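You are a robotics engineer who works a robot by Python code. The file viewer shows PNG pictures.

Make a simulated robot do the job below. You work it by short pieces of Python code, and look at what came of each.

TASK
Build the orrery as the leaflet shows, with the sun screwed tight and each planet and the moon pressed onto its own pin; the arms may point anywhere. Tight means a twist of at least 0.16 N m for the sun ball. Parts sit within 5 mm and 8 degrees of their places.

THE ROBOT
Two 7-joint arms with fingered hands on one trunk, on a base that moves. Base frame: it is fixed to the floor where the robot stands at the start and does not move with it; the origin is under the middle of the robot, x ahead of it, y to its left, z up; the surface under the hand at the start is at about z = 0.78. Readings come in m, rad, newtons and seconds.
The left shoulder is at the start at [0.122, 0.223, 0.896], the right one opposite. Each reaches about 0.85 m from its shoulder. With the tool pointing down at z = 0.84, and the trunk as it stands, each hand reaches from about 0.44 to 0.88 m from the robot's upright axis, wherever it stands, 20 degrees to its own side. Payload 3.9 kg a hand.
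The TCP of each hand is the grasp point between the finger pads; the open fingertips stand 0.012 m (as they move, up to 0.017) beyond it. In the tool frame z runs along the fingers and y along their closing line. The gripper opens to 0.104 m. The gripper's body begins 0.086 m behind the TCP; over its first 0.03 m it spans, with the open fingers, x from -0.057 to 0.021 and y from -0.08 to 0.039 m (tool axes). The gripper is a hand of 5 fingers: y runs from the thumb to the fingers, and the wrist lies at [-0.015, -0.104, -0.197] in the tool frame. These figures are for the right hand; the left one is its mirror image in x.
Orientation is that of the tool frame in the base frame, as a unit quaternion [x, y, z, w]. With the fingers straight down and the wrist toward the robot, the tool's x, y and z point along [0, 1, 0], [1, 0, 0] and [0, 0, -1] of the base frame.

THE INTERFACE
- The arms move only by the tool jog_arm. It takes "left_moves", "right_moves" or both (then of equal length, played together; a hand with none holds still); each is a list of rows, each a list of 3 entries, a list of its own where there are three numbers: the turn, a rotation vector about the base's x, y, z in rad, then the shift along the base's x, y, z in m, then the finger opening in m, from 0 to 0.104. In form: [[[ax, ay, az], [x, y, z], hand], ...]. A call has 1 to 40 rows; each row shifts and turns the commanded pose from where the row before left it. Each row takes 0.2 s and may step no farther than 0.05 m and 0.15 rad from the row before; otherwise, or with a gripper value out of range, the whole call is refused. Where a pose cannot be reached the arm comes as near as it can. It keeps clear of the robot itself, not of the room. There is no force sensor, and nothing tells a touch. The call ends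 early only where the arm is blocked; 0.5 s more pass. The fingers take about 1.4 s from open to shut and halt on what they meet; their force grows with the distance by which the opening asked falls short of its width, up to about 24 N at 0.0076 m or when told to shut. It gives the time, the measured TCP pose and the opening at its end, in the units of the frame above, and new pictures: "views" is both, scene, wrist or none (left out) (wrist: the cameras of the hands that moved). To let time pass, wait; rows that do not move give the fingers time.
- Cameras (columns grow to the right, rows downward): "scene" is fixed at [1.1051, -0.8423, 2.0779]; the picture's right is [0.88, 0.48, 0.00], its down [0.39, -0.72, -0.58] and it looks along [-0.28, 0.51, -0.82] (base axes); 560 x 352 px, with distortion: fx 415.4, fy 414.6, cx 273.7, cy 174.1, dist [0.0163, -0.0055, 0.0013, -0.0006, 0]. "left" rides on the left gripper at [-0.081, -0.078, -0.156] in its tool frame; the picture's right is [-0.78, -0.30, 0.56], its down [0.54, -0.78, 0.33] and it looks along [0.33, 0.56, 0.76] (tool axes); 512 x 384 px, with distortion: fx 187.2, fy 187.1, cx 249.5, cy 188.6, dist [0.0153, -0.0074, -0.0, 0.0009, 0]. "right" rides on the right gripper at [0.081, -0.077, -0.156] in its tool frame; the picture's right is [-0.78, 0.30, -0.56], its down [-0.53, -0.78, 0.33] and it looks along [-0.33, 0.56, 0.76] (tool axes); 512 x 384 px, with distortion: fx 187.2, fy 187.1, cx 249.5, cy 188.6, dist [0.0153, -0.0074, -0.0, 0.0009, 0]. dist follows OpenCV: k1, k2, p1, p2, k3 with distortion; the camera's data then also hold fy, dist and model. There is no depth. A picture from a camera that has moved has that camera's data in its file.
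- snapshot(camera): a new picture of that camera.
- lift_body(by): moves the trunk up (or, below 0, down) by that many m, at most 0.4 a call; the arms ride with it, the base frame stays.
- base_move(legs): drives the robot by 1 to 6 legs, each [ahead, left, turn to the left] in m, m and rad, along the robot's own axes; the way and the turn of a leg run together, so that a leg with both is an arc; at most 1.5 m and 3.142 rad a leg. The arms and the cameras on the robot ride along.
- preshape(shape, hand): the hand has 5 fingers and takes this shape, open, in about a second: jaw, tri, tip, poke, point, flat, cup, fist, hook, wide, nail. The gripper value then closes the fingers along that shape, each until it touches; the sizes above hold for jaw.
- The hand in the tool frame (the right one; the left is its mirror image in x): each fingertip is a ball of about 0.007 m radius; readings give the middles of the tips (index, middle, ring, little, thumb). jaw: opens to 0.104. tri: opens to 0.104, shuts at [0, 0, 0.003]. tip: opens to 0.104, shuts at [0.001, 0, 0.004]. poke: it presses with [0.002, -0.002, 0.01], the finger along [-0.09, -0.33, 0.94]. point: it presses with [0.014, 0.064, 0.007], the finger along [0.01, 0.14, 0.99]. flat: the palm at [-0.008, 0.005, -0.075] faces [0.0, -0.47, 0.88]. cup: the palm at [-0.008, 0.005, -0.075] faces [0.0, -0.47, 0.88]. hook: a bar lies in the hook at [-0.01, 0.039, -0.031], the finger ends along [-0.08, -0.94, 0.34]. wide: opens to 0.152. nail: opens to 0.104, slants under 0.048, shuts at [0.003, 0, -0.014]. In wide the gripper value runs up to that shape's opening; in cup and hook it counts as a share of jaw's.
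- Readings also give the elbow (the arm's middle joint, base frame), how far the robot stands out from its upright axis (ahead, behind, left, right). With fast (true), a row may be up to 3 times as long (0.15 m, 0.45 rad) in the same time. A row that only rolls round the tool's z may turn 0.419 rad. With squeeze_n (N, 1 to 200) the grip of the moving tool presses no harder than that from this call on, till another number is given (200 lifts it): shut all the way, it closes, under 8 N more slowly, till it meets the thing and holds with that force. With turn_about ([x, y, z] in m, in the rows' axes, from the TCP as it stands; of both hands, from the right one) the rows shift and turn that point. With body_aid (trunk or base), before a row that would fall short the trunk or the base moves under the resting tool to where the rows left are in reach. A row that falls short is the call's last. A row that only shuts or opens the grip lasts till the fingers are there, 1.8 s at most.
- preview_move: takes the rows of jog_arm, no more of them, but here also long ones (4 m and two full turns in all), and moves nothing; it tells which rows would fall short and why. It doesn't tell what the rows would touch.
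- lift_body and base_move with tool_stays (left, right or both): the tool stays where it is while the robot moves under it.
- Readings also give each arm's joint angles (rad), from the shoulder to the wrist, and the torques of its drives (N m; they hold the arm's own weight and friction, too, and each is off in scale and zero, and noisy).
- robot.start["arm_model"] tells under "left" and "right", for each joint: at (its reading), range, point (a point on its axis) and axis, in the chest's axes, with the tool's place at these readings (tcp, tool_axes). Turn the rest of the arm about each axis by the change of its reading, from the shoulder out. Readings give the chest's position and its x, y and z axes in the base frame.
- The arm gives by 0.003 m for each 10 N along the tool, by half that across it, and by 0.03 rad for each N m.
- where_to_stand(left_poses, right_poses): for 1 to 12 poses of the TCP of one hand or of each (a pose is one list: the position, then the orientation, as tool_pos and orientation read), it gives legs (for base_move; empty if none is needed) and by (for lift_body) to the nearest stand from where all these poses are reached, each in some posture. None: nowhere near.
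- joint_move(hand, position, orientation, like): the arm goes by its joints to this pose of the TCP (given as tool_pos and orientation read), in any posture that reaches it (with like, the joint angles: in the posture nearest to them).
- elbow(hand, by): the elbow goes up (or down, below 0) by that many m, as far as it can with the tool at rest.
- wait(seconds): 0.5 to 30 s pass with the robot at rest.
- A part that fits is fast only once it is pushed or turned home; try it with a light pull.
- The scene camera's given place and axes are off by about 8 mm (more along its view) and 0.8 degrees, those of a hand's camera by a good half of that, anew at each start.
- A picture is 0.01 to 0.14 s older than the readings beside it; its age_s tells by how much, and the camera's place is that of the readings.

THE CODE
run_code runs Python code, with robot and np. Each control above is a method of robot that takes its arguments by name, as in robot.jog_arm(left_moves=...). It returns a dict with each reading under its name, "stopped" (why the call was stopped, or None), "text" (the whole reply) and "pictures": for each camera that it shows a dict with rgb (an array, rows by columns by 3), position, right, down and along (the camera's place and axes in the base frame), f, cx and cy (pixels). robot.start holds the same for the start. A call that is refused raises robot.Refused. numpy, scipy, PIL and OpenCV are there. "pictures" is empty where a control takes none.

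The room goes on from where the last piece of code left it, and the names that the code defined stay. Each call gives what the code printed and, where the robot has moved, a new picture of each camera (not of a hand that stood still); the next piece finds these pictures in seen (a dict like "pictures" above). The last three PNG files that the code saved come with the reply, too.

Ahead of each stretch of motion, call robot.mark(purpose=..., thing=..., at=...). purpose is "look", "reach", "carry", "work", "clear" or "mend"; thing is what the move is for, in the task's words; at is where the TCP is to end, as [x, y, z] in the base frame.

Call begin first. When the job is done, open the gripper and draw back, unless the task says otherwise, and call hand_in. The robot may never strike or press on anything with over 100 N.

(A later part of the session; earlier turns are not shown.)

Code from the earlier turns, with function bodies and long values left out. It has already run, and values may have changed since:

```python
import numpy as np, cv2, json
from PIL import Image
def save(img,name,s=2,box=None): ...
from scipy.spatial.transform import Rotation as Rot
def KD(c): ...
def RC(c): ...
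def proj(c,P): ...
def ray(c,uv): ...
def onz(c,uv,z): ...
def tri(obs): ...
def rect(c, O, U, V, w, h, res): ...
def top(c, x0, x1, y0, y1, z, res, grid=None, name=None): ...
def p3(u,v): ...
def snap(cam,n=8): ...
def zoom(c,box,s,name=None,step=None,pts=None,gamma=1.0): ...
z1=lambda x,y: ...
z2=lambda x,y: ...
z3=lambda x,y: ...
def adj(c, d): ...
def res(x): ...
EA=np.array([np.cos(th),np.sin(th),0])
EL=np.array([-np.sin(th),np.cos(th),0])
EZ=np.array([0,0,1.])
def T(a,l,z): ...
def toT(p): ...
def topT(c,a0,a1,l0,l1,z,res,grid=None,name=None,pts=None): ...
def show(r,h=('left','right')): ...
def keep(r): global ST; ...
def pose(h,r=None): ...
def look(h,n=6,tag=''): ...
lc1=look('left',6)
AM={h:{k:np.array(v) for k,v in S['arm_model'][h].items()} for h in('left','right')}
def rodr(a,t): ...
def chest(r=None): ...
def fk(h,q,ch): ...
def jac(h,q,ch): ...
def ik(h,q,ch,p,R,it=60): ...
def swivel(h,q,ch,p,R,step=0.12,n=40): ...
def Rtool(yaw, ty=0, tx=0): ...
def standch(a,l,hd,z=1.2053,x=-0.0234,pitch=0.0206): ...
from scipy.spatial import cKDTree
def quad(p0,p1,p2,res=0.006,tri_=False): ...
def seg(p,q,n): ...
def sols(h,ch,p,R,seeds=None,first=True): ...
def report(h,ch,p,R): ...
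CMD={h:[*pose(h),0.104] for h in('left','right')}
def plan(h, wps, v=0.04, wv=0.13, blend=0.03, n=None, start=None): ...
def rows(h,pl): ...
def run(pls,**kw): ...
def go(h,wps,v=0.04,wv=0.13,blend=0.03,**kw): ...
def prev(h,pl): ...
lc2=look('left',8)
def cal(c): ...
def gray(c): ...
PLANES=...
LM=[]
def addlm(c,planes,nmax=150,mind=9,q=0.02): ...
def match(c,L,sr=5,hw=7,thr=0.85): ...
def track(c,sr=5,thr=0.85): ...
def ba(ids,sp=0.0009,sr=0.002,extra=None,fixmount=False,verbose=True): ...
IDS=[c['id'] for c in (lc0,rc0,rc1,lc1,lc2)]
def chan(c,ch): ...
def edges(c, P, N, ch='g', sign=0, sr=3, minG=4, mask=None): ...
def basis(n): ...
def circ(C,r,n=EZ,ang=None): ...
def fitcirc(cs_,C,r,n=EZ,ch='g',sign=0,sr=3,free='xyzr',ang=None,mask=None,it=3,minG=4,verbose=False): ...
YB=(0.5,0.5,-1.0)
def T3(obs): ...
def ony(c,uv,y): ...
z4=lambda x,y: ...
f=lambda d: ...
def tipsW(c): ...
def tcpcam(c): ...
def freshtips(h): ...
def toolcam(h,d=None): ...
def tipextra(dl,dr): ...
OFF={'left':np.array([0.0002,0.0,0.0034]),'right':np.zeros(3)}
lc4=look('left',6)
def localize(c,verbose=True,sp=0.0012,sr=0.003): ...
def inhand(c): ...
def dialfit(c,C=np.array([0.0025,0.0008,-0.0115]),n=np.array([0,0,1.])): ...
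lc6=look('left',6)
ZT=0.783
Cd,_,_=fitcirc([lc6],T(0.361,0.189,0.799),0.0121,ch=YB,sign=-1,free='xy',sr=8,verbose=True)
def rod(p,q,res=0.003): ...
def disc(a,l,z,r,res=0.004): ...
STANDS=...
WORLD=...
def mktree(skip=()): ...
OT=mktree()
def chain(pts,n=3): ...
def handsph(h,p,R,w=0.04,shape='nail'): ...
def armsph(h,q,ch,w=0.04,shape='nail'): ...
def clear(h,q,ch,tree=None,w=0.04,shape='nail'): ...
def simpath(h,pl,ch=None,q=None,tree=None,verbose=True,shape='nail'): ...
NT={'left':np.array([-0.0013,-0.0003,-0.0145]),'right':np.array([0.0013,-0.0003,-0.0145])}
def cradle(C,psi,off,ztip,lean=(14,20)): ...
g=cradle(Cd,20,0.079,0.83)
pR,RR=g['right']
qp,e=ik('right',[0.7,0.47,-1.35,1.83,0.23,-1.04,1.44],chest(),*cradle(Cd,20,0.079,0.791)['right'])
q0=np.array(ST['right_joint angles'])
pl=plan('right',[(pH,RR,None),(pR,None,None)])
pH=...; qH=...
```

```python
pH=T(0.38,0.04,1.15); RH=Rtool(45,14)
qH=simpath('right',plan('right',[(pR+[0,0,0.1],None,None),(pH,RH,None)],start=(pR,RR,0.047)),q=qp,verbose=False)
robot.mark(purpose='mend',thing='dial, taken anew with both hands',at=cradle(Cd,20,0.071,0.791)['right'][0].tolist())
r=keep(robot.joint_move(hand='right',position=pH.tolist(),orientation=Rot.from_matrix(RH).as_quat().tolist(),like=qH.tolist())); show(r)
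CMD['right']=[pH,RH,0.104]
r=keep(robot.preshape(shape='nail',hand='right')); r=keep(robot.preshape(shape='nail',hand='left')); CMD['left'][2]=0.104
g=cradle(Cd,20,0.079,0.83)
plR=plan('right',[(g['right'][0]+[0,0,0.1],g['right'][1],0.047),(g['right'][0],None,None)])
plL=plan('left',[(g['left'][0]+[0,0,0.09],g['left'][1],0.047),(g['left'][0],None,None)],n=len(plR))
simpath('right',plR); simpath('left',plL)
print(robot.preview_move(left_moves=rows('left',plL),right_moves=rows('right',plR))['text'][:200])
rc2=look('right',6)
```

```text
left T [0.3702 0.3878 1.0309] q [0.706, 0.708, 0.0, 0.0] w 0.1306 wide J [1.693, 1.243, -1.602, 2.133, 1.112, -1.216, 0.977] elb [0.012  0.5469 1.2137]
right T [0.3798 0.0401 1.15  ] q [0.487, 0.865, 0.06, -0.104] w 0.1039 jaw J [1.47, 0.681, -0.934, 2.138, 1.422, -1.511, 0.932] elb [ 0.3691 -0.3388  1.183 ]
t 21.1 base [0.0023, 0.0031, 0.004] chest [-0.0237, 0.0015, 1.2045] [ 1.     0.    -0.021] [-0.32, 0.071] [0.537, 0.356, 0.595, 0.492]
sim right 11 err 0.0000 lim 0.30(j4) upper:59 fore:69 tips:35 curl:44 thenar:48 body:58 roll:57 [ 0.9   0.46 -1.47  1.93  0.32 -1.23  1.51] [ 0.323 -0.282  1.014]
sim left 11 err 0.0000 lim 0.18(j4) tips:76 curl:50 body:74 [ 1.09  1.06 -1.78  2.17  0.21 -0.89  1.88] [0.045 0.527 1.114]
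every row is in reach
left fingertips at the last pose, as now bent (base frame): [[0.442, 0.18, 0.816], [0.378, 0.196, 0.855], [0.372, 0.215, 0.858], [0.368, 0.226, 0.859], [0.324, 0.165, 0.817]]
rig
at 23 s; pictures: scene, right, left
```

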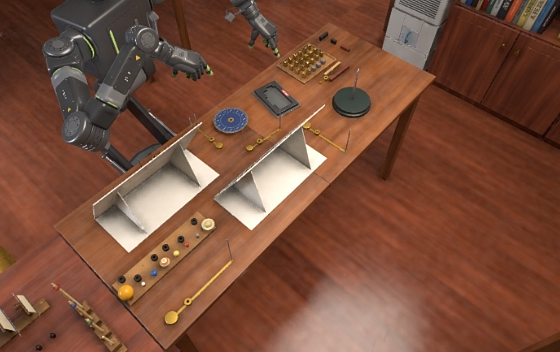

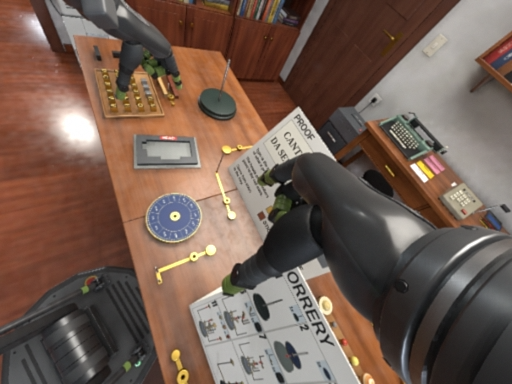

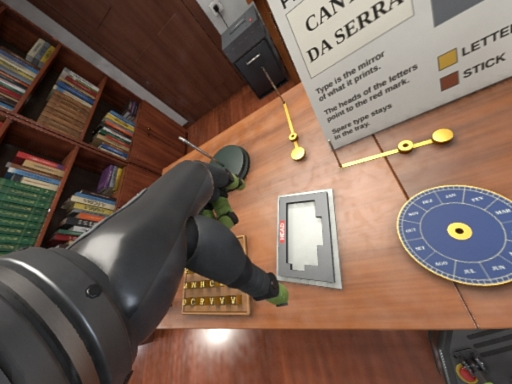

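```python
PLANES['dial']=(T(0.3585,0.1873,0.799),EZ,lambda t:np.hypot(t[0]-0.3585,t[1]-0.1873)<0.062)
r=run({'left':plL,'right':plR})
rc3=look('right',6); lc7=look('left',6)
print(addlm(lc6,['dial'],40,mind=7))
for c in(rc2,rc3,lc7):
    for L in LM:
        if L['on'] and L['ref']!=c['id']:
            m=match(c,L,7)
            if m is not None: L['obs'][c['id']]=m
    IDS.append(c['id'])
ba(IDS,extra=tipextra)
ims=[]
for c in(lc7,rc3):
    print(c['tips']); ims.append(zoom(c,(130,110,370,330),4,None,10,pts=proj(toolcam(c['cam']),c['tips'])))
Image.fromarray(np.hstack(ims)).save('z1.png')
```

```text
left T [0.3313 0.2566 0.8167] err mm [-1.7 -1.5  0.8] rot [-0.004 -0.     0.001] w 0.0481 J [1.059, 1.072, -1.747, 2.182, 0.209, -0.89, 1.868] elb [0.043 0.523 1.113]
right T [0.3845 0.1152 0.8173] err mm [-0.5 -0.1  1.7] rot [ 0.001 -0.    -0.005] w 0.0467 J [0.906, 0.463, -1.485, 1.943, 0.311, -1.241, 1.527] elb [ 0.326 -0.285  1.019]
["left joints allow a turn about the tool's z of: [5.934, -1.92]", "right joints allow a turn about the tool's z of: [1.92, -1.222]"]
t 26.3 chest [-0.0227, 0.0022, 1.2059]
31
mount L [-3.  -5.  -0.6  2.6 -1.3 -1.8] R [-0.4 -0.8 -3.7 -3.   3.7 15.6] it 21
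0 left 213 med 0.04 [-1.4  0.3  0.2 -0.2 -0.3  1.1]
1 right 179 med 0.04 [ 0.2 -0.2  0.5  1.2 -0.6  1. ]
2 right 256 med 0.06 [ 0.1 -0.7 -0.3  1.5  0.3  0.3]
3 left 212 med 0.03 [ 0.7 -0.3 -0.3  0.4 -2.9  0.7]
5 left 113 med 0.03 [ 0.8  0.7  0.2 -0.2  0.3 -0.6]
6 left 113 med 0.04 [ 0.5  0.6 -0.3 -0.1  0.3 -0.7]
7 left 65 med 0.05 [-0.9 -0.9 -0.2  1.1  0.8  0.8]
9 left 111 med 0.05 [ 0.5  0.5 -0.  -0.9  1.8  0.4]
10 right 107 med 0.07 [ 0.   0.7  0.2 -0.1  2.5  1.4]
11 right 141 med 0.05 [-0.3  0.1 -0.6 -3.1 -1.6 -0.2]
12 left 91 med 0.05 [-0.1 -0.7  0.6 -0.3  0.1 -2.2]
[[-0.0008  0.0303 -0.0139]
 [ 0.0089 -0.0037 -0.0466]
 [ 0.0248 -0.0079 -0.0549]
 [ 0.0367 -0.0082 -0.0619]
 [-0.0009 -0.0311 -0.0146]]
[[ 0.0008  0.0306 -0.0138]
 [-0.0092 -0.0041 -0.0469]
 [-0.0252 -0.007  -0.0546]
 [-0.0356 -0.0082 -0.0625]
 [ 0.001  -0.0312 -0.0151]]
at 26 s; pictures: scene, right, left, z1.png
```

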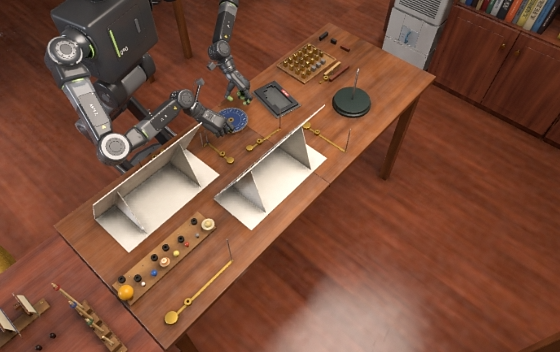

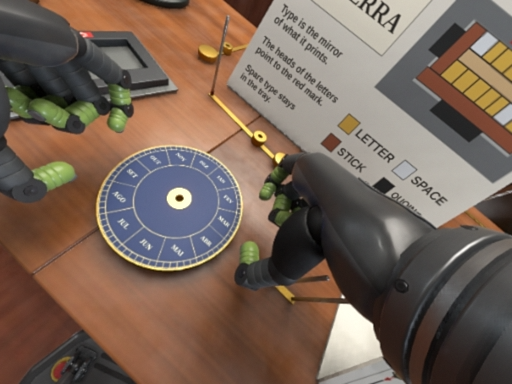

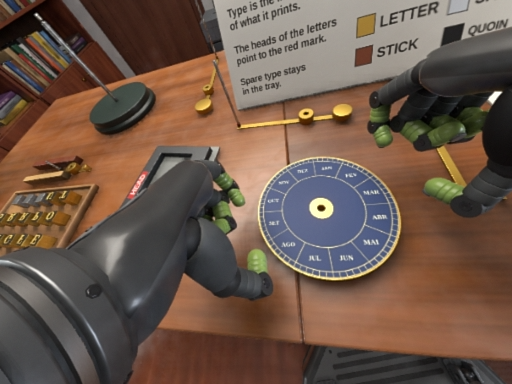

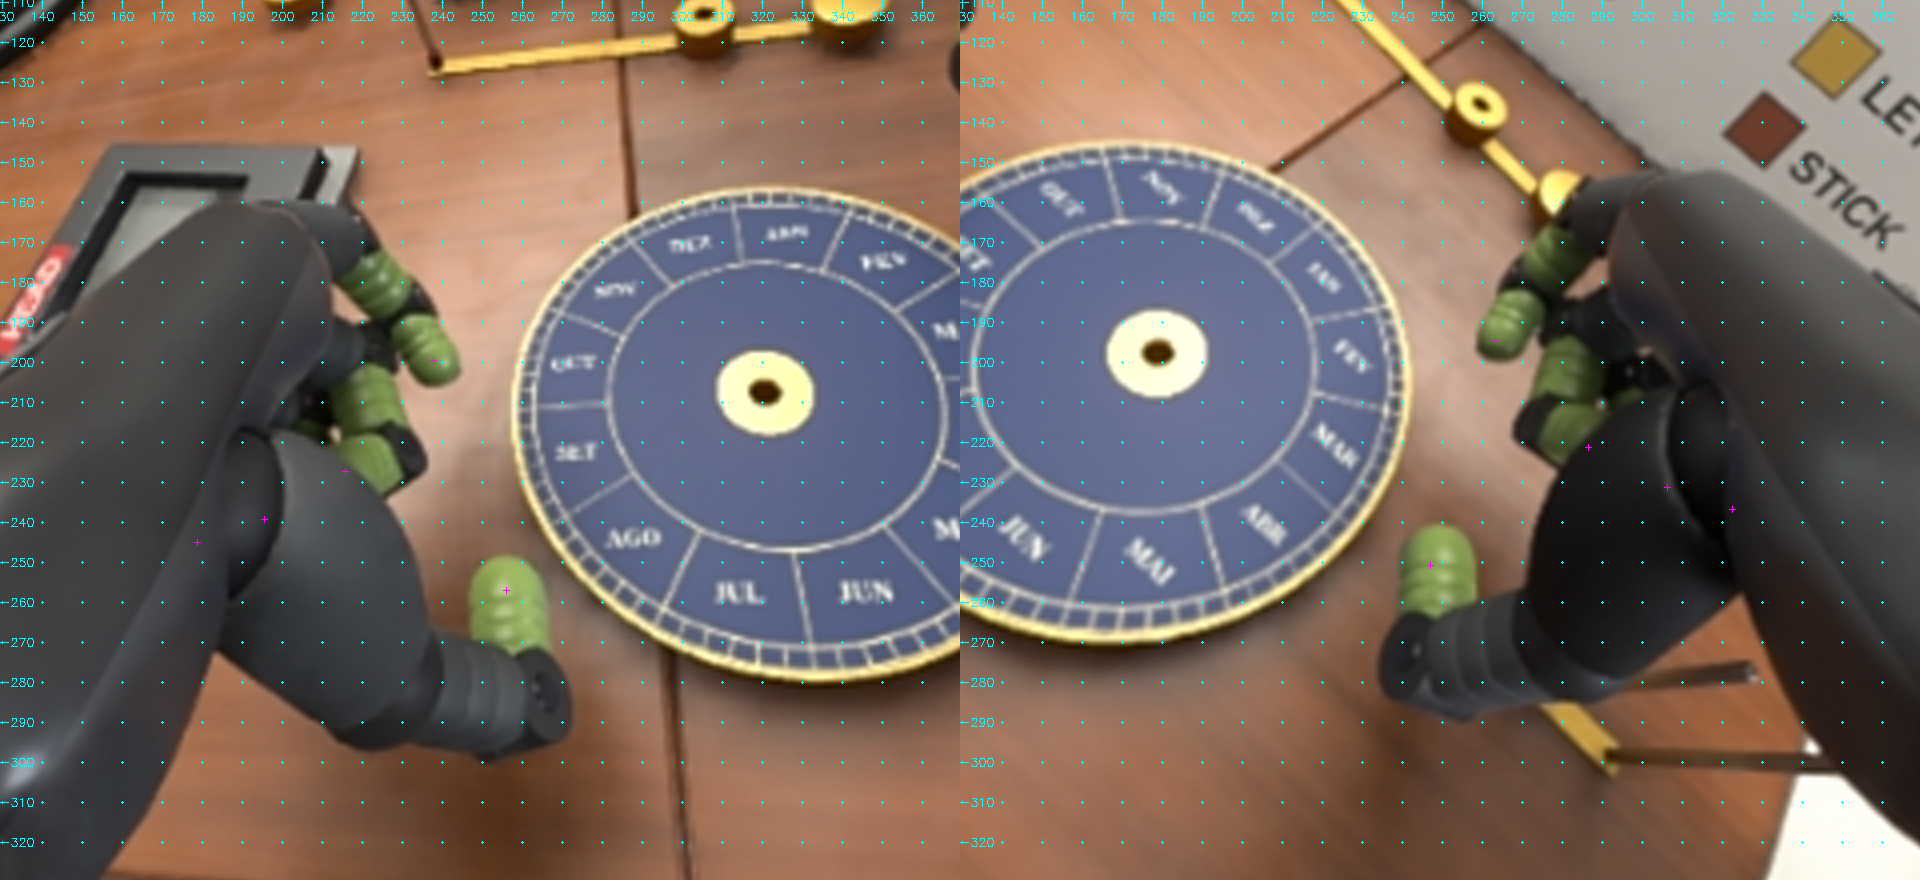

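```python
pl_,Rl_=tcpcam(lc7); pr_,Rr_=tcpcam(rc3)
zoom(rc3,(0,40,150,210),7,'z1.png',10,pts=proj(cal(rc3),pl_+lc7['tips']@Rl_.T))
zoom(lc7,(360,60,512,230),7,'z2.png',10,pts=proj(cal(lc7),pr_+rc3['tips']@Rr_.T));
```

```text
at 26 s; pictures: z1.png, z2.png
```

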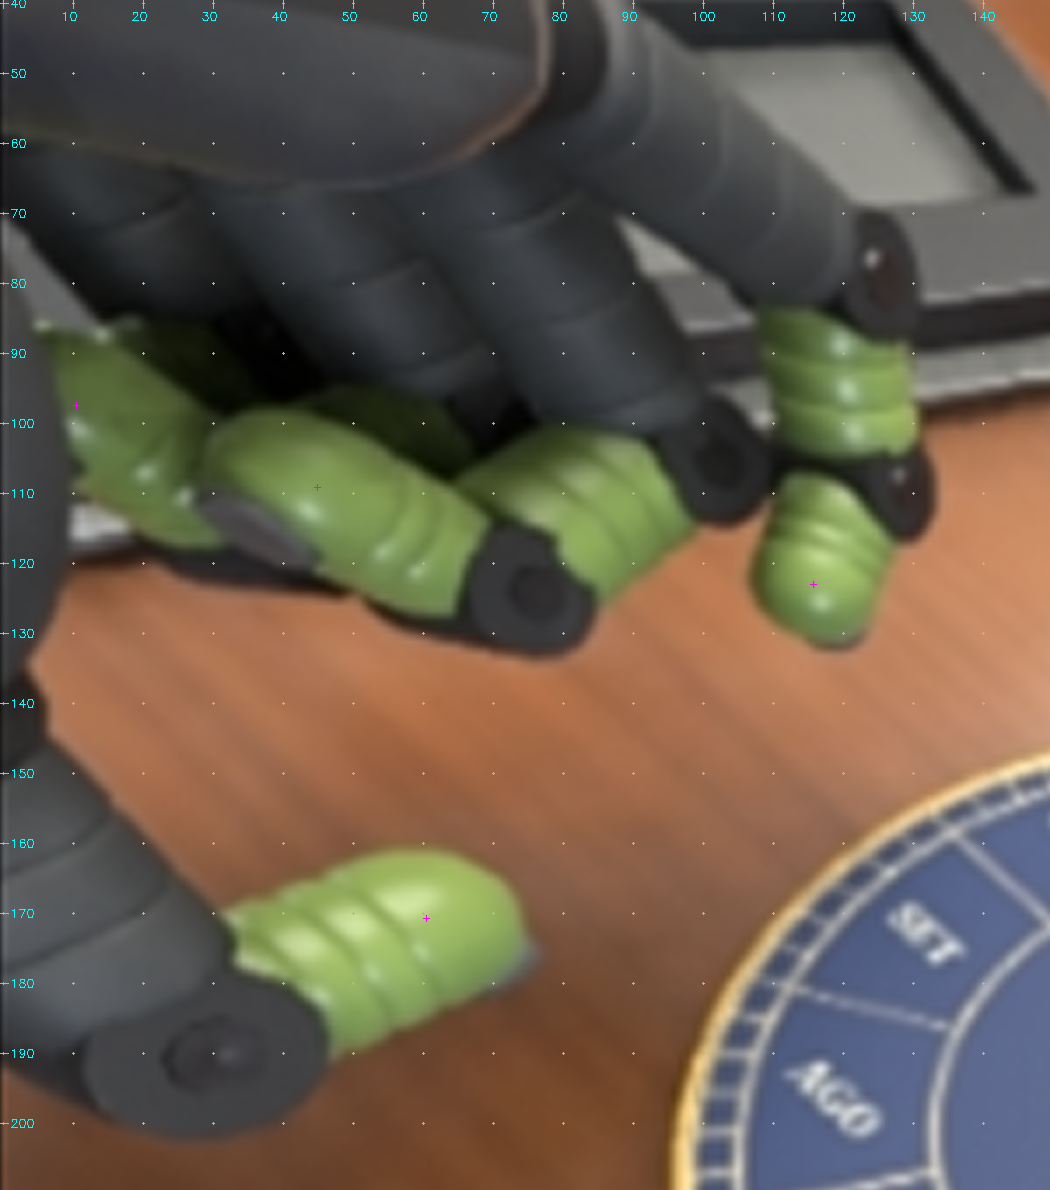

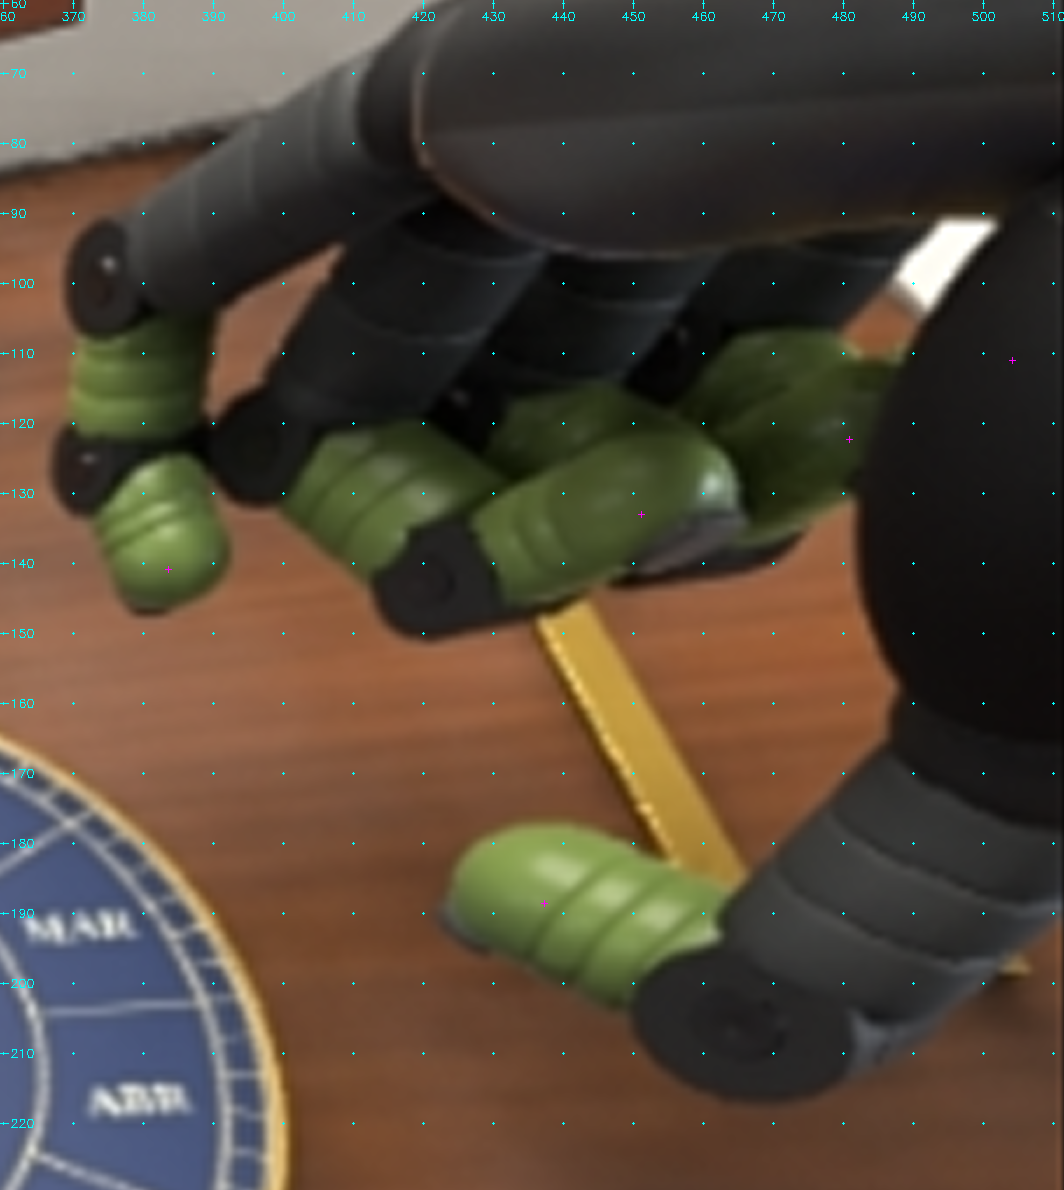

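```python
for nm,o in {'L thumb IP':[(rc3,(31,190.5)),(lc7,(265.5,282.5))],'L mid DIP':[(rc3,(76.5,124)),(lc7,(231.5,224))],'L idx DIP':[(rc3,(128.5,110)),(lc7,(234.5,184))],'L idx PIP':[(rc3,(125.5,79)),(lc7,(220,166))]}.items():
    p,e=T3(o); print(nm,(p-pl_)@Rl_,e)
for nm,o in {'R thumb IP':[(lc7,(466,206)),(rc3,(242,275.5))],'R mid DIP':[(lc7,(420.5,142)),(rc3,(272,216))]}.items():
    p,e=T3(o); print(nm,(p-pr_)@Rr_,e)
def onx(c,uv,p,R,x):
    d=ray(cal(c),uv)@R; o=(cal(c)['position']-p)@R; return o+d*(x-o[0])/d[0]
print('nail edge',onx(rc3,(76.5,176),pl_,Rl_,-0.001),'MCP',onx(rc3,(80,47),pl_,Rl_,-0.015),'mid PIP',onx(rc3,(102.5,106),pl_,Rl_,0.002))
Cd,rr,_=fitcirc([lc7,rc3],Cd,0.0121,ch=YB,sign=-1,verbose=True)
fitcirc([lc7,rc3],Cd,0.0675,ch=YB,sign=1,verbose=True); fitcirc([lc7,rc3],Cd,0.004,sign=1,verbose=True)
print(toT(pl_),toT(pr_),toT(CMD['left'][0]),toT(CMD['right'][0]))
P1,_=circ(Cd,0.070); P2,_=circ(Cd-[0,0,0.003],0.070); P3,_=circ(Cd-[0,0,0.005],0.070)
a=zoom(lc7,(290,255,400,290),14,None,10,pts=np.r_[proj(cal(lc7),P1[::3]),proj(cal(lc7),P2[1::3])],gamma=0.7)
b=zoom(rc2,(135,185,245,250),14,None,10,pts=np.r_[proj(cal(rc2),P1[::3]),proj(cal(rc2),P2[1::3])],gamma=0.7)
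Image.fromarray(np.vstack([a,b])).save('z1.png')
```

```text
L thumb IP [-0.0053 -0.0529 -0.0206] [array([ 0.02, -0.02]), array([0.01, 0.02])]
L mid DIP [ 0.0044  0.0025 -0.0296] [array([-1.39,  1.59]), array([-0.42, -1.76])]
L idx DIP [-0.0051  0.0467 -0.0181] [array([-0.01,  0.01]), array([-0.  , -0.01])]
L idx PIP [-0.009   0.0566 -0.0423] [array([-0.18,  0.37]), array([-0.11, -0.35])]
R thumb IP [ 0.0023 -0.0518 -0.0209] [array([0.42, 0.55]), array([ 0.23, -0.56])]
R mid DIP [-0.006   0.0053 -0.0296] [array([0.62, 1.54]), array([ 0.7 , -1.35])]
nail edge [-0.001  -0.0267 -0.003 ] MCP [-0.015   0.0294 -0.0755] mid PIP [ 0.002   0.0307 -0.0302]
circ [0.3592 0.1872 0.7966] r 0.0129 tilt [0. 0.] n [72, 72] med 0.16
circ [0.3584 0.187  0.7977] r 0.0677 tilt [0. 0.] n [72, 72] med 0.10
circ [0.3588 0.1871 0.7969] r 0.0039 tilt [0. 0.] n [72, 72] med 0.10
[0.3322 0.2565 0.8171] [0.382  0.1147 0.8159] [0.333  0.2581 0.8159] [0.385  0.1153 0.8156]
at 26 s; pictures: z1.png
```

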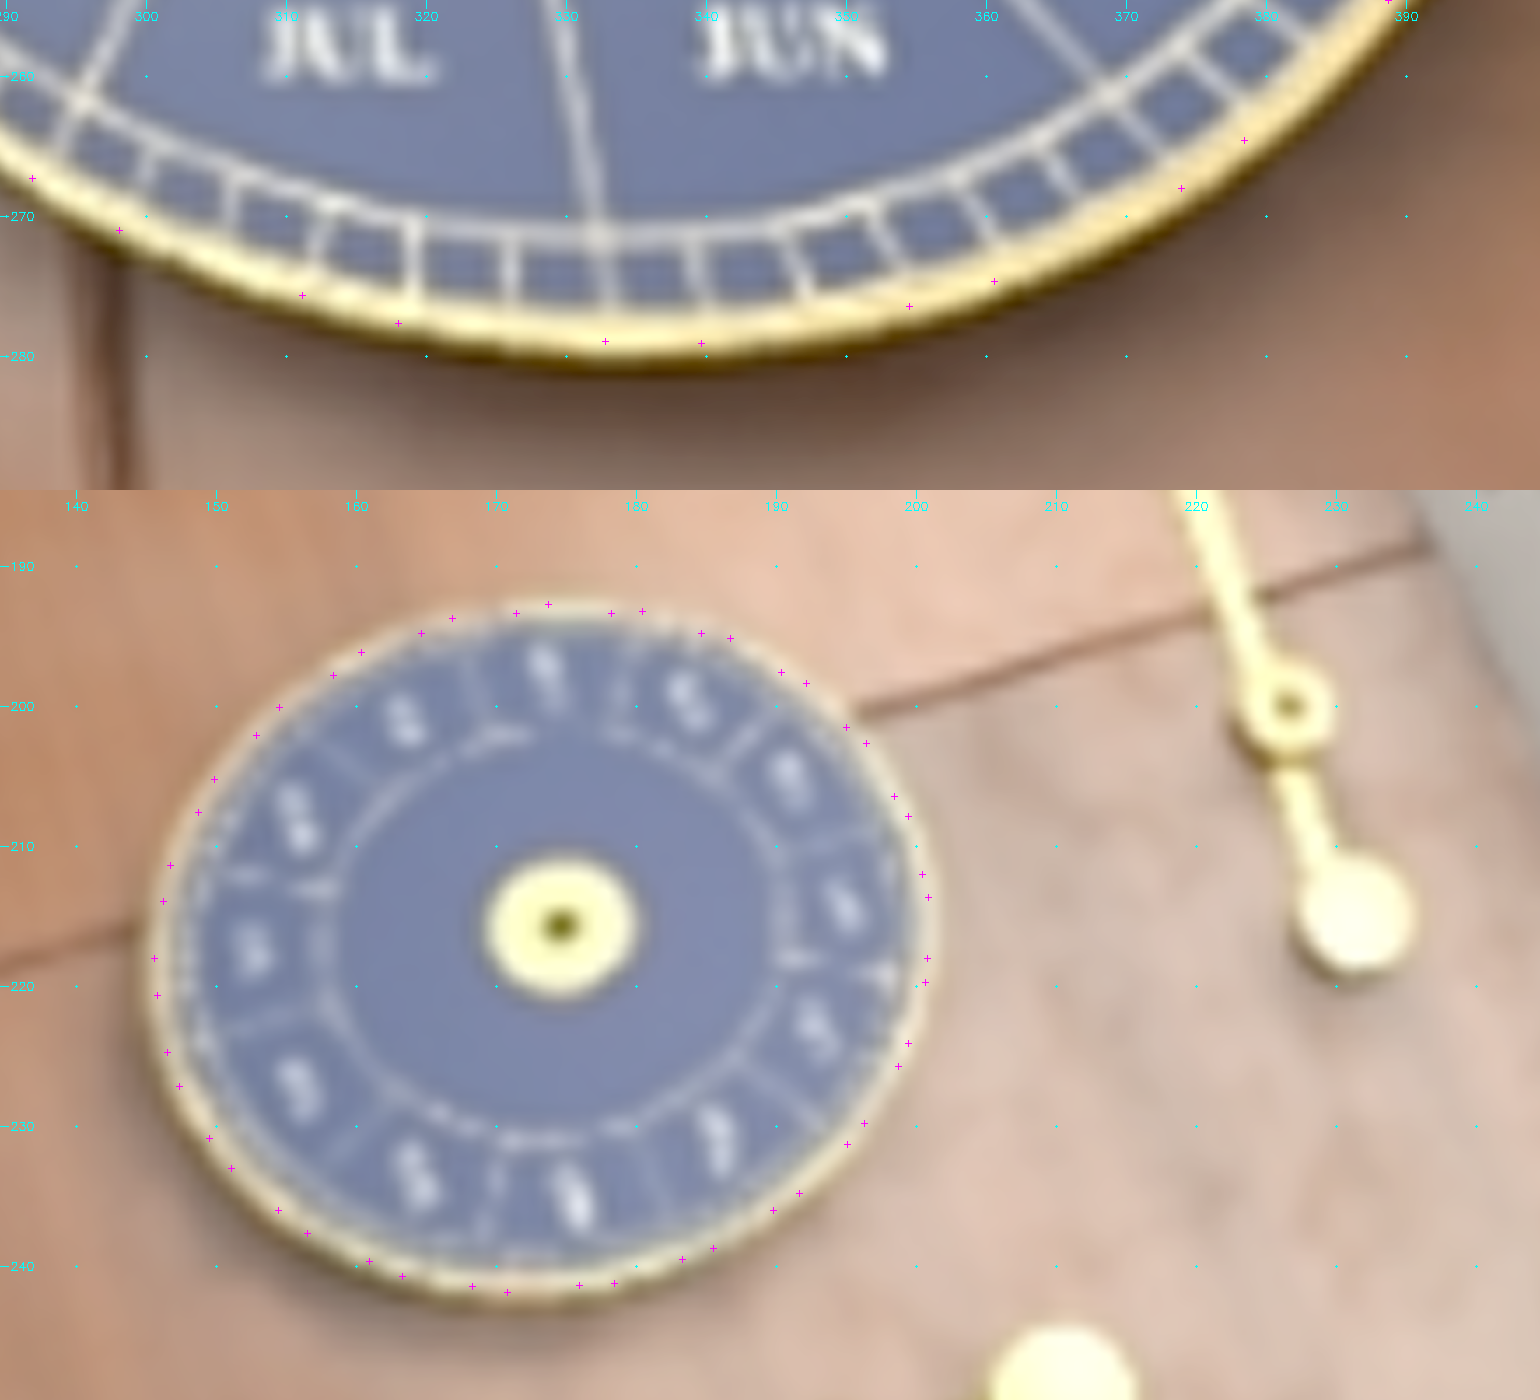

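```python
def sweep(c1,c2,a0,a1,l0,l1,zs,res=0.0005,sig=6):
    o=[]
    for z in zs:
        I=[rect(cal(c),T(a1,l1,z),-EL,-EA,l1-l0,a1-a0,res).astype(np.float32).mean(2) for c in(c1,c2)]
        I=[cv2.GaussianBlur(i,(0,0),1.5)-cv2.GaussianBlur(i,(0,0),sig) for i in I]
        o.append((I[0]*I[1]).sum()/np.sqrt((I[0]**2).sum()*(I[1]**2).sum()))
    return zs[int(np.argmax(o))],max(o)
zs=np.arange(0.772,0.79,0.0003)
print(sweep(lc7,rc3,0.445,0.50,0.2,0.24,zs),sweep(lc7,lc6,0.445,0.50,0.2,0.32,zs),sweep(lc7,rc3,0.445,0.50,0.24,0.31,zs),sweep(lc2,lc7,0.44,0.49,0.1,0.2,zs),sweep(lc4,lc2,0.3,0.5,0.0,0.04,zs),sweep(lc2,lc1,0.45,0.56,-0.02,0.1,zs))
fitcirc([lc7,lc6,lc4,lc2,rc3],T(0.518,0.186,0.793),0.0108,ch=(0,1,0),sign=-1,verbose=True);
```

```text
(np.float64(0.7779999999999994), np.float32(0.9901496)) (np.float64(0.7785999999999993), np.float32(0.9566979)) (np.float64(0.7800999999999991), np.float32(0.82304835)) (np.float64(0.7821999999999989), np.float32(0.19868763)) (np.float64(0.7761999999999996), np.float32(0.05196566)) (np.float64(0.7794999999999992), np.float32(0.7108395))
circ [0.5192 0.1859 0.7927] r 0.0108 tilt [0. 0.] n [72, 72, 72, 72, 72] med 0.10
at 26 s; pictures: none, as the robot has not moved
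```

```python
ZT=0.7805; Cd=T(0.3586,0.1870,0.7975)
for h,c in(('left',lc7),('right',rc3)): OFF[h]=tcpcam(c)[0]-CMD[h][0]; print(OFF[h])
g1=cradle(Cd,20,0.078,0.7935); g2=cradle(Cd,20,0.0705,0.7900)
pls={h:plan(h,[(g1[h][0]-OFF[h],None,None)],n=3) for h in g1}
for h in pls: pls[h]+=plan(h,[(g2[h][0]-OFF[h],None,None)],n=3,start=pls[h][-1])
r=run(pls)
def quick(h,n=6,sr=6,verbose=True):
    c=look(h,n); track(c,sr); localize(c,verbose); return c
rc4=quick('right'); lc8=quick('left')
def dialW(cs_,C):
    C,r_,n=fitcirc(cs_,C,0.0677,ch=YB,sign=1,free='xyzab',it=4,verbose=True); return C,n
C,n=dialW([rc4,lc8],Cd)
def tipsT(c): p,R=tcpcam(c); return (p+c['tips']@R.T)[[0,4]]
for c in(lc8,rc4):
    t=tipsT(c); print(toT(t),np.linalg.norm((t-C)[:,:2],axis=1))
Image.fromarray(np.hstack([zoom(lc8,(200,80,480,320),3.5),zoom(rc4,(20,80,300,320),3.5)])).save('z1.png')
```

```text
[-0.0012 -0.0014  0.0011]
[-0.003   0.0001  0.0003]
right T [0.3841 0.1221 0.7753] err mm [-1.1 -1.4  0. ] rot [-0.     0.001 -0.005] w 0.0467 J [0.84, 0.422, -1.506, 1.827, 0.234, -1.157, 1.532] elb [ 0.312 -0.271  0.998]
left T [0.3361 0.2509 0.7779] err mm [-0.8 -0.5  3.1] rot [-0.004 -0.     0.001] w 0.0481 J [0.986, 0.998, -1.768, 2.072, 0.103, -0.848, 1.936] elb [0.056 0.514 1.092]
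["left joints allow a turn about the tool's z of: [5.76, -1.92]", "right joints allow a turn about the tool's z of: [2.094, -6.283]"]
t 27.9 chest [-0.0227, 0.0022, 1.2062]
loc 112 med 0.04 [ 0.7  0.7  1.1 -1.1  0.  -0.8]
loc 60 med 0.04 [-1.2  1.5 -0.8 -1.5 -2.3 -1. ]
circ [0.3582 0.187  0.7977] r 0.0677 tilt [-0.0033 -0.0016] n [72, 72] med 0.13
[[0.3638 0.2652 0.7903]
 [0.3061 0.2442 0.791 ]] [0.0784 0.0773]
[[0.4121 0.1305 0.788 ]
 [0.354  0.1094 0.7893]] [0.0781 0.0776]
at 28 s; pictures: scene, right, left, z1.png
```

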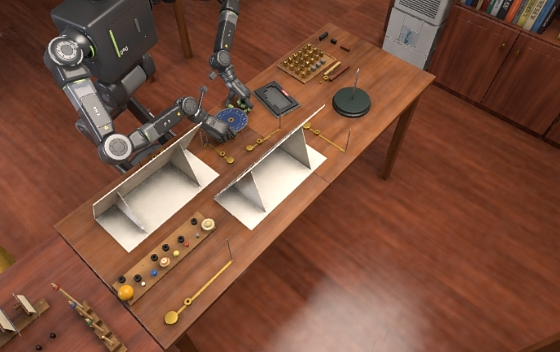

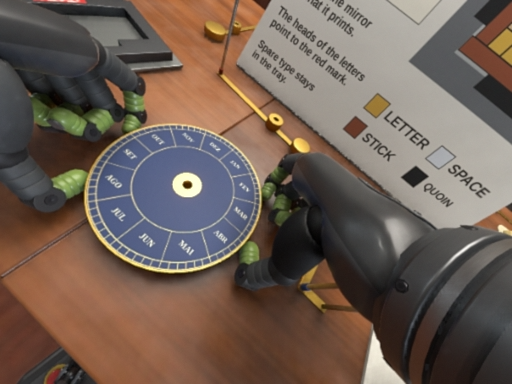

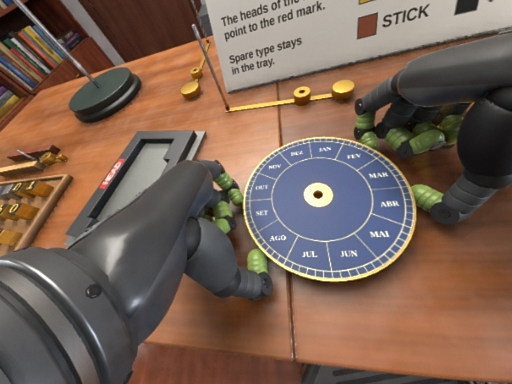

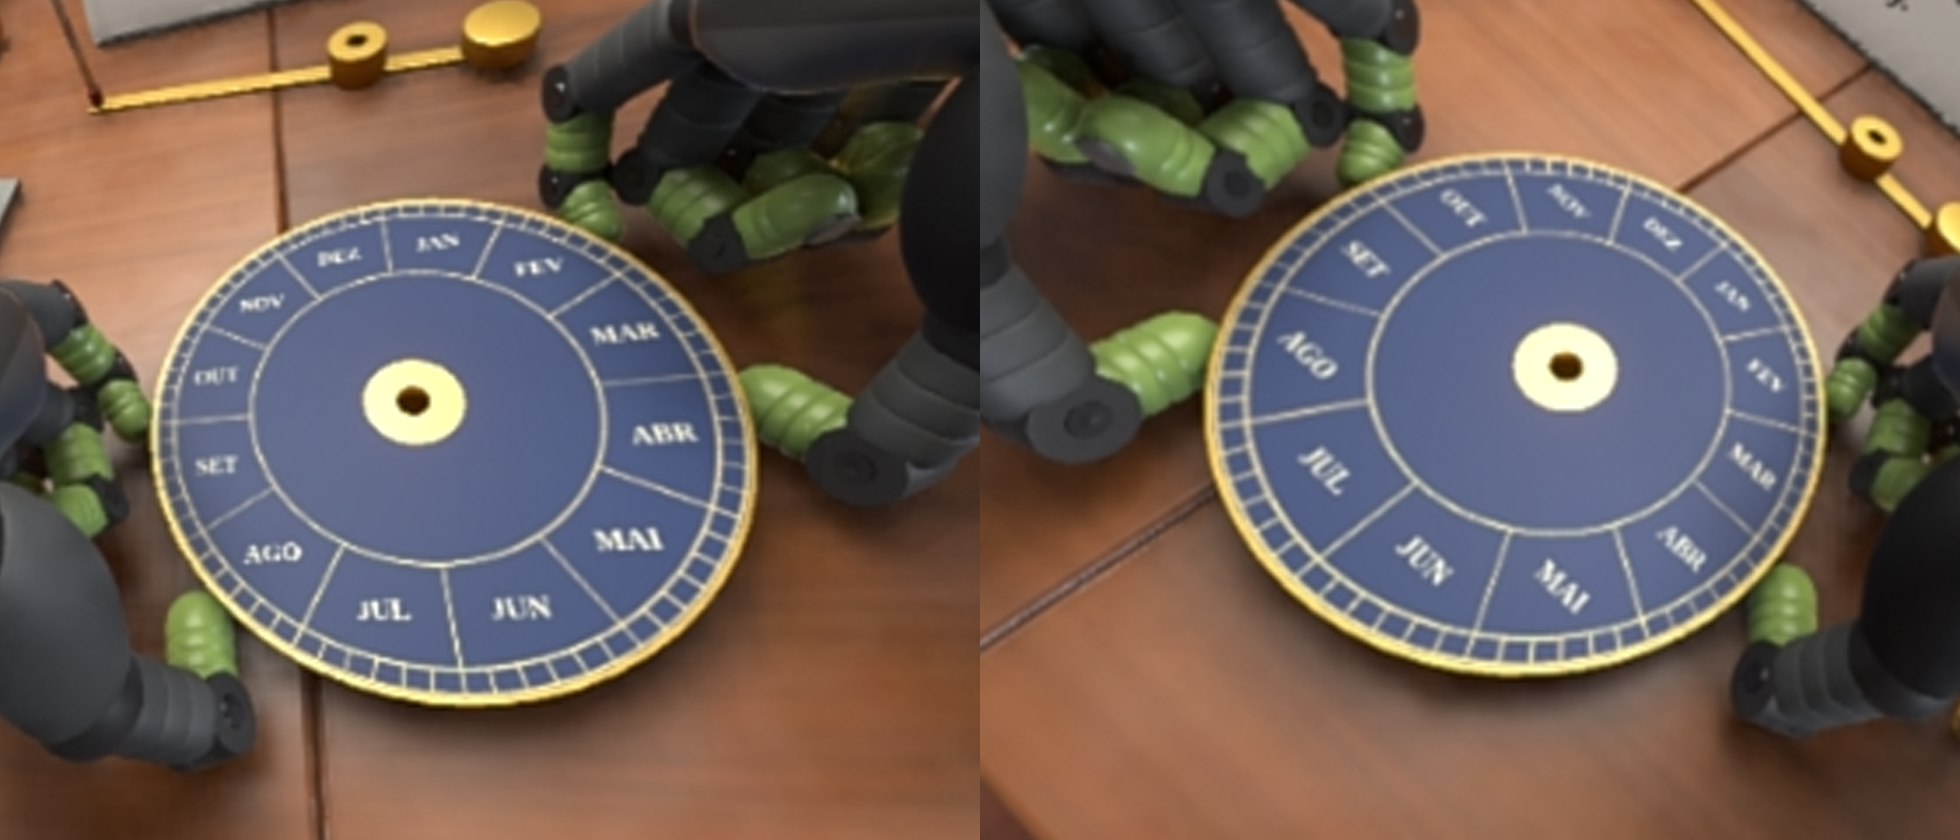

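```python
uR=np.sin(np.radians(20))*EA-np.cos(np.radians(20))*EL
pls={'right':plan('right',[(CMD['right'][0]-0.0015*uR,None,None)],n=1),'left':plan('left',[(CMD['left'][0]+0.0015*uR-[0,0,0.0015],None,None)],n=1)}
for h in pls: pls[h]+=[(pls[h][-1][0],pls[h][-1][1],0.030)]*3
r=run(pls,squeeze_n=6)
for L in LM:
    if L['pl']=='dial': L['on']=False
def both(C,z=True):
    global rcX,lcX
    rcX=quick('right',verbose=False); lcX=quick('left',verbose=False)
    C,n=dialW([rcX,lcX],C)
    for c in(lcX,rcX):
        t=tipsT(c); print(c['w'],toT(t-C),np.linalg.norm((t-C)[:,:2],axis=1))
    if z: Image.fromarray(np.hstack([zoom(lcX,(200,80,480,320),3),zoom(rcX,(20,80,300,320),3)])).save('z1.png')
    return C,n
C,n=both(C+[0,0,0.001])
```

```text
right T [0.3832 0.1239 0.7756] err mm [-1.5 -1.1  0.3] rot [ 0.001 -0.    -0.005] w 0.0282 J [0.84, 0.419, -1.506, 1.824, 0.234, -1.159, 1.532] elb [ 0.314 -0.273  0.997]
left T [0.3371 0.2505 0.7753] err mm [-0.3  0.5  2. ] rot [-0.006  0.001  0.001] w 0.0286 J [0.981, 0.993, -1.766, 2.065, 0.099, -0.848, 1.939] elb [0.055 0.514 1.093]
["left joints allow a turn about the tool's z of: [5.76, -1.92]", "right joints allow a turn about the tool's z of: [2.094, -6.283]"]
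t 29.7 chest [-0.0226, 0.0022, 1.2062]
circ [0.3619 0.1893 0.7968] r 0.0677 tilt [ 0.0418 -0.0042] n [70, 71] med 0.31
0.0286 [[-0.006   0.0693 -0.0078]
 [-0.0477  0.0561 -0.0072]] [0.0696 0.0737]
0.0282 [[ 0.0396 -0.0588 -0.0083]
 [ 0.0003 -0.0745 -0.0075]] [0.0708 0.0745]
at 30 s; pictures: scene, right, left, z1.png
```

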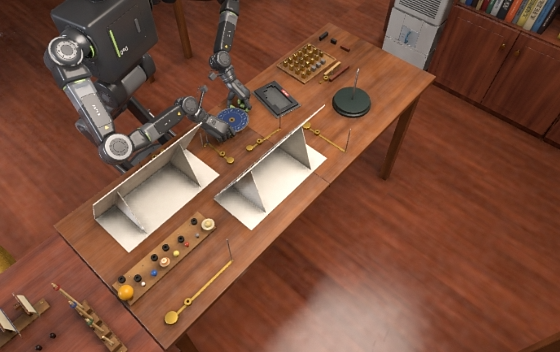

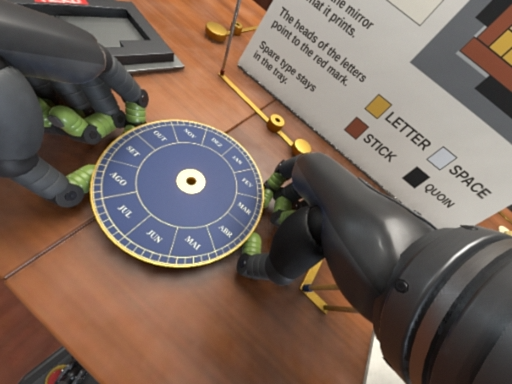

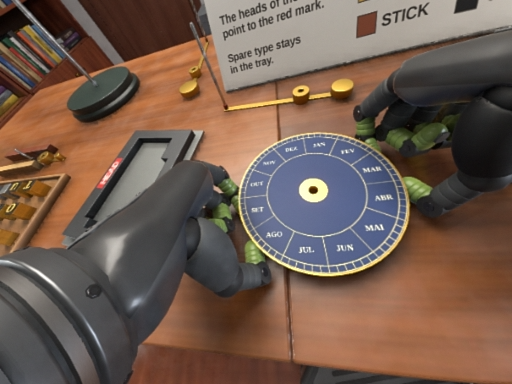

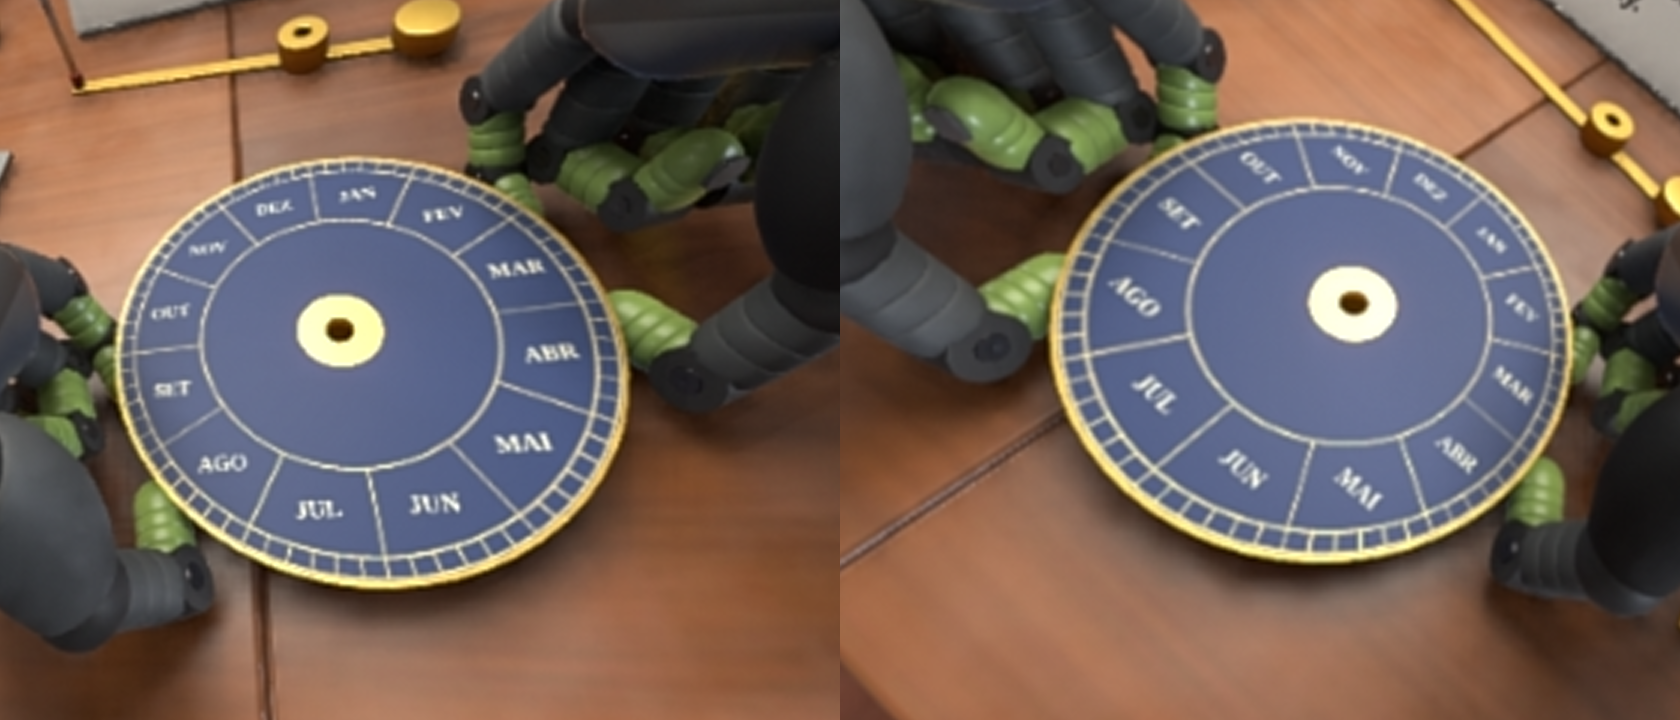

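```python
def hubblob(c,C,rad=25):
    uv=proj(cal(c),C); f=chan(c,YB); x0,y0=int(uv[0])-rad,int(uv[1])-rad
    s=f[y0:y0+2*rad,x0:x0+2*rad]; m=(s>5).astype(np.uint8); n,lab,st,ce=cv2.connectedComponentsWithStats(cv2.morphologyEx(m,cv2.MORPH_CLOSE,np.ones((9,9),np.uint8)))
    k=1+np.argmin(np.linalg.norm(ce[1:]-rad,axis=1)-0.02*st[1:,4]); return ce[k]+[x0,y0]
def dialW(cs_,C):
    C,e=T3([(c,hubblob(c,C)) for c in cs_]); Ch,_,_=fitcirc(cs_,C,0.0127,ch=YB,sign=-1,free='xyzr',verbose=True)
    C,r_,n=fitcirc(cs_,Ch,0.0677,ch=YB,sign=1,free='xyzab',it=5,sr=2.5,verbose=True); return C,n
C,n=dialW([rcX,lcX],C)
for c in(lcX,rcX):
    t=tipsT(c); print(c['w'],toT(t-C),np.linalg.norm((t-C)[:,:2],axis=1))
```

```text
circ [0.3632 0.1898 0.7977] r 0.0129 tilt [0. 0.] n [72, 72] med 0.18
circ [0.3621 0.1894 0.7989] r 0.0677 tilt [-0.0199 -0.0225] n [72, 72] med 0.11
0.0286 [[-0.0062  0.0692 -0.0098]
 [-0.0479  0.056  -0.0093]] [0.0695 0.0737]
0.0282 [[ 0.0394 -0.0589 -0.0104]
 [ 0.0001 -0.0746 -0.0096]] [0.0708 0.0746]
at 30 s; pictures: none, as the robot has not moved
```

```python
robot.mark(purpose='carry',thing='dial onto the post of the base',at=T(0.66,0.602,0.83).tolist())
pls={h:plan(h,[(CMD[h][0]+sg*0.0015*uR+[0,0,0.002],None,None)],n=2) for h,sg in(('right',-1),('left',1))}
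for h in pls: pls[h]+=plan(h,[(pls[h][-1][0]+[0,0,0.02],None,None)],n=3,start=pls[h][-1])
r=run(pls)
C,n=both(C+[0,0,0.022])
```

```text
right T [0.3834 0.1269 0.7976] err mm [-0.8  0.6  0.3] rot [ 0.001 -0.001 -0.002] w 0.0295 J [0.881, 0.421, -1.501, 1.874, 0.274, -1.21, 1.536] elb [ 0.32  -0.271  1.007]
left T [0.338  0.2478 0.7963] err mm [ 0.1 -0.8  1. ] rot [-0.004 -0.001 -0.001] w 0.0301 J [1.019, 1.016, -1.754, 2.122, 0.157, -0.885, 1.904] elb [0.054 0.518 1.102]
["left joints allow a turn about the tool's z of: [5.934, -1.92]", "right joints allow a turn about the tool's z of: [1.92, -6.283]"]
t 31.3 chest [-0.0227, 0.0023, 1.2062]
circ [0.3646 0.1932 0.8067] r 0.0123 tilt [0. 0.] n [72, 72] med 0.25
circ [0.3634 0.1927 0.8093] r 0.0677 tilt [ 0.0645 -0.2176] n [72, 72] med 0.13
0.0301 [[-0.0058  0.0666  0.0011]
 [-0.0493  0.0513  0.0024]] [0.0669 0.0712]
0.0295 [[ 0.0387 -0.0598  0.0029]
 [-0.0036 -0.0761  0.0033]] [0.0713 0.0762]
at 31 s; pictures: scene, right, left, z1.png
```

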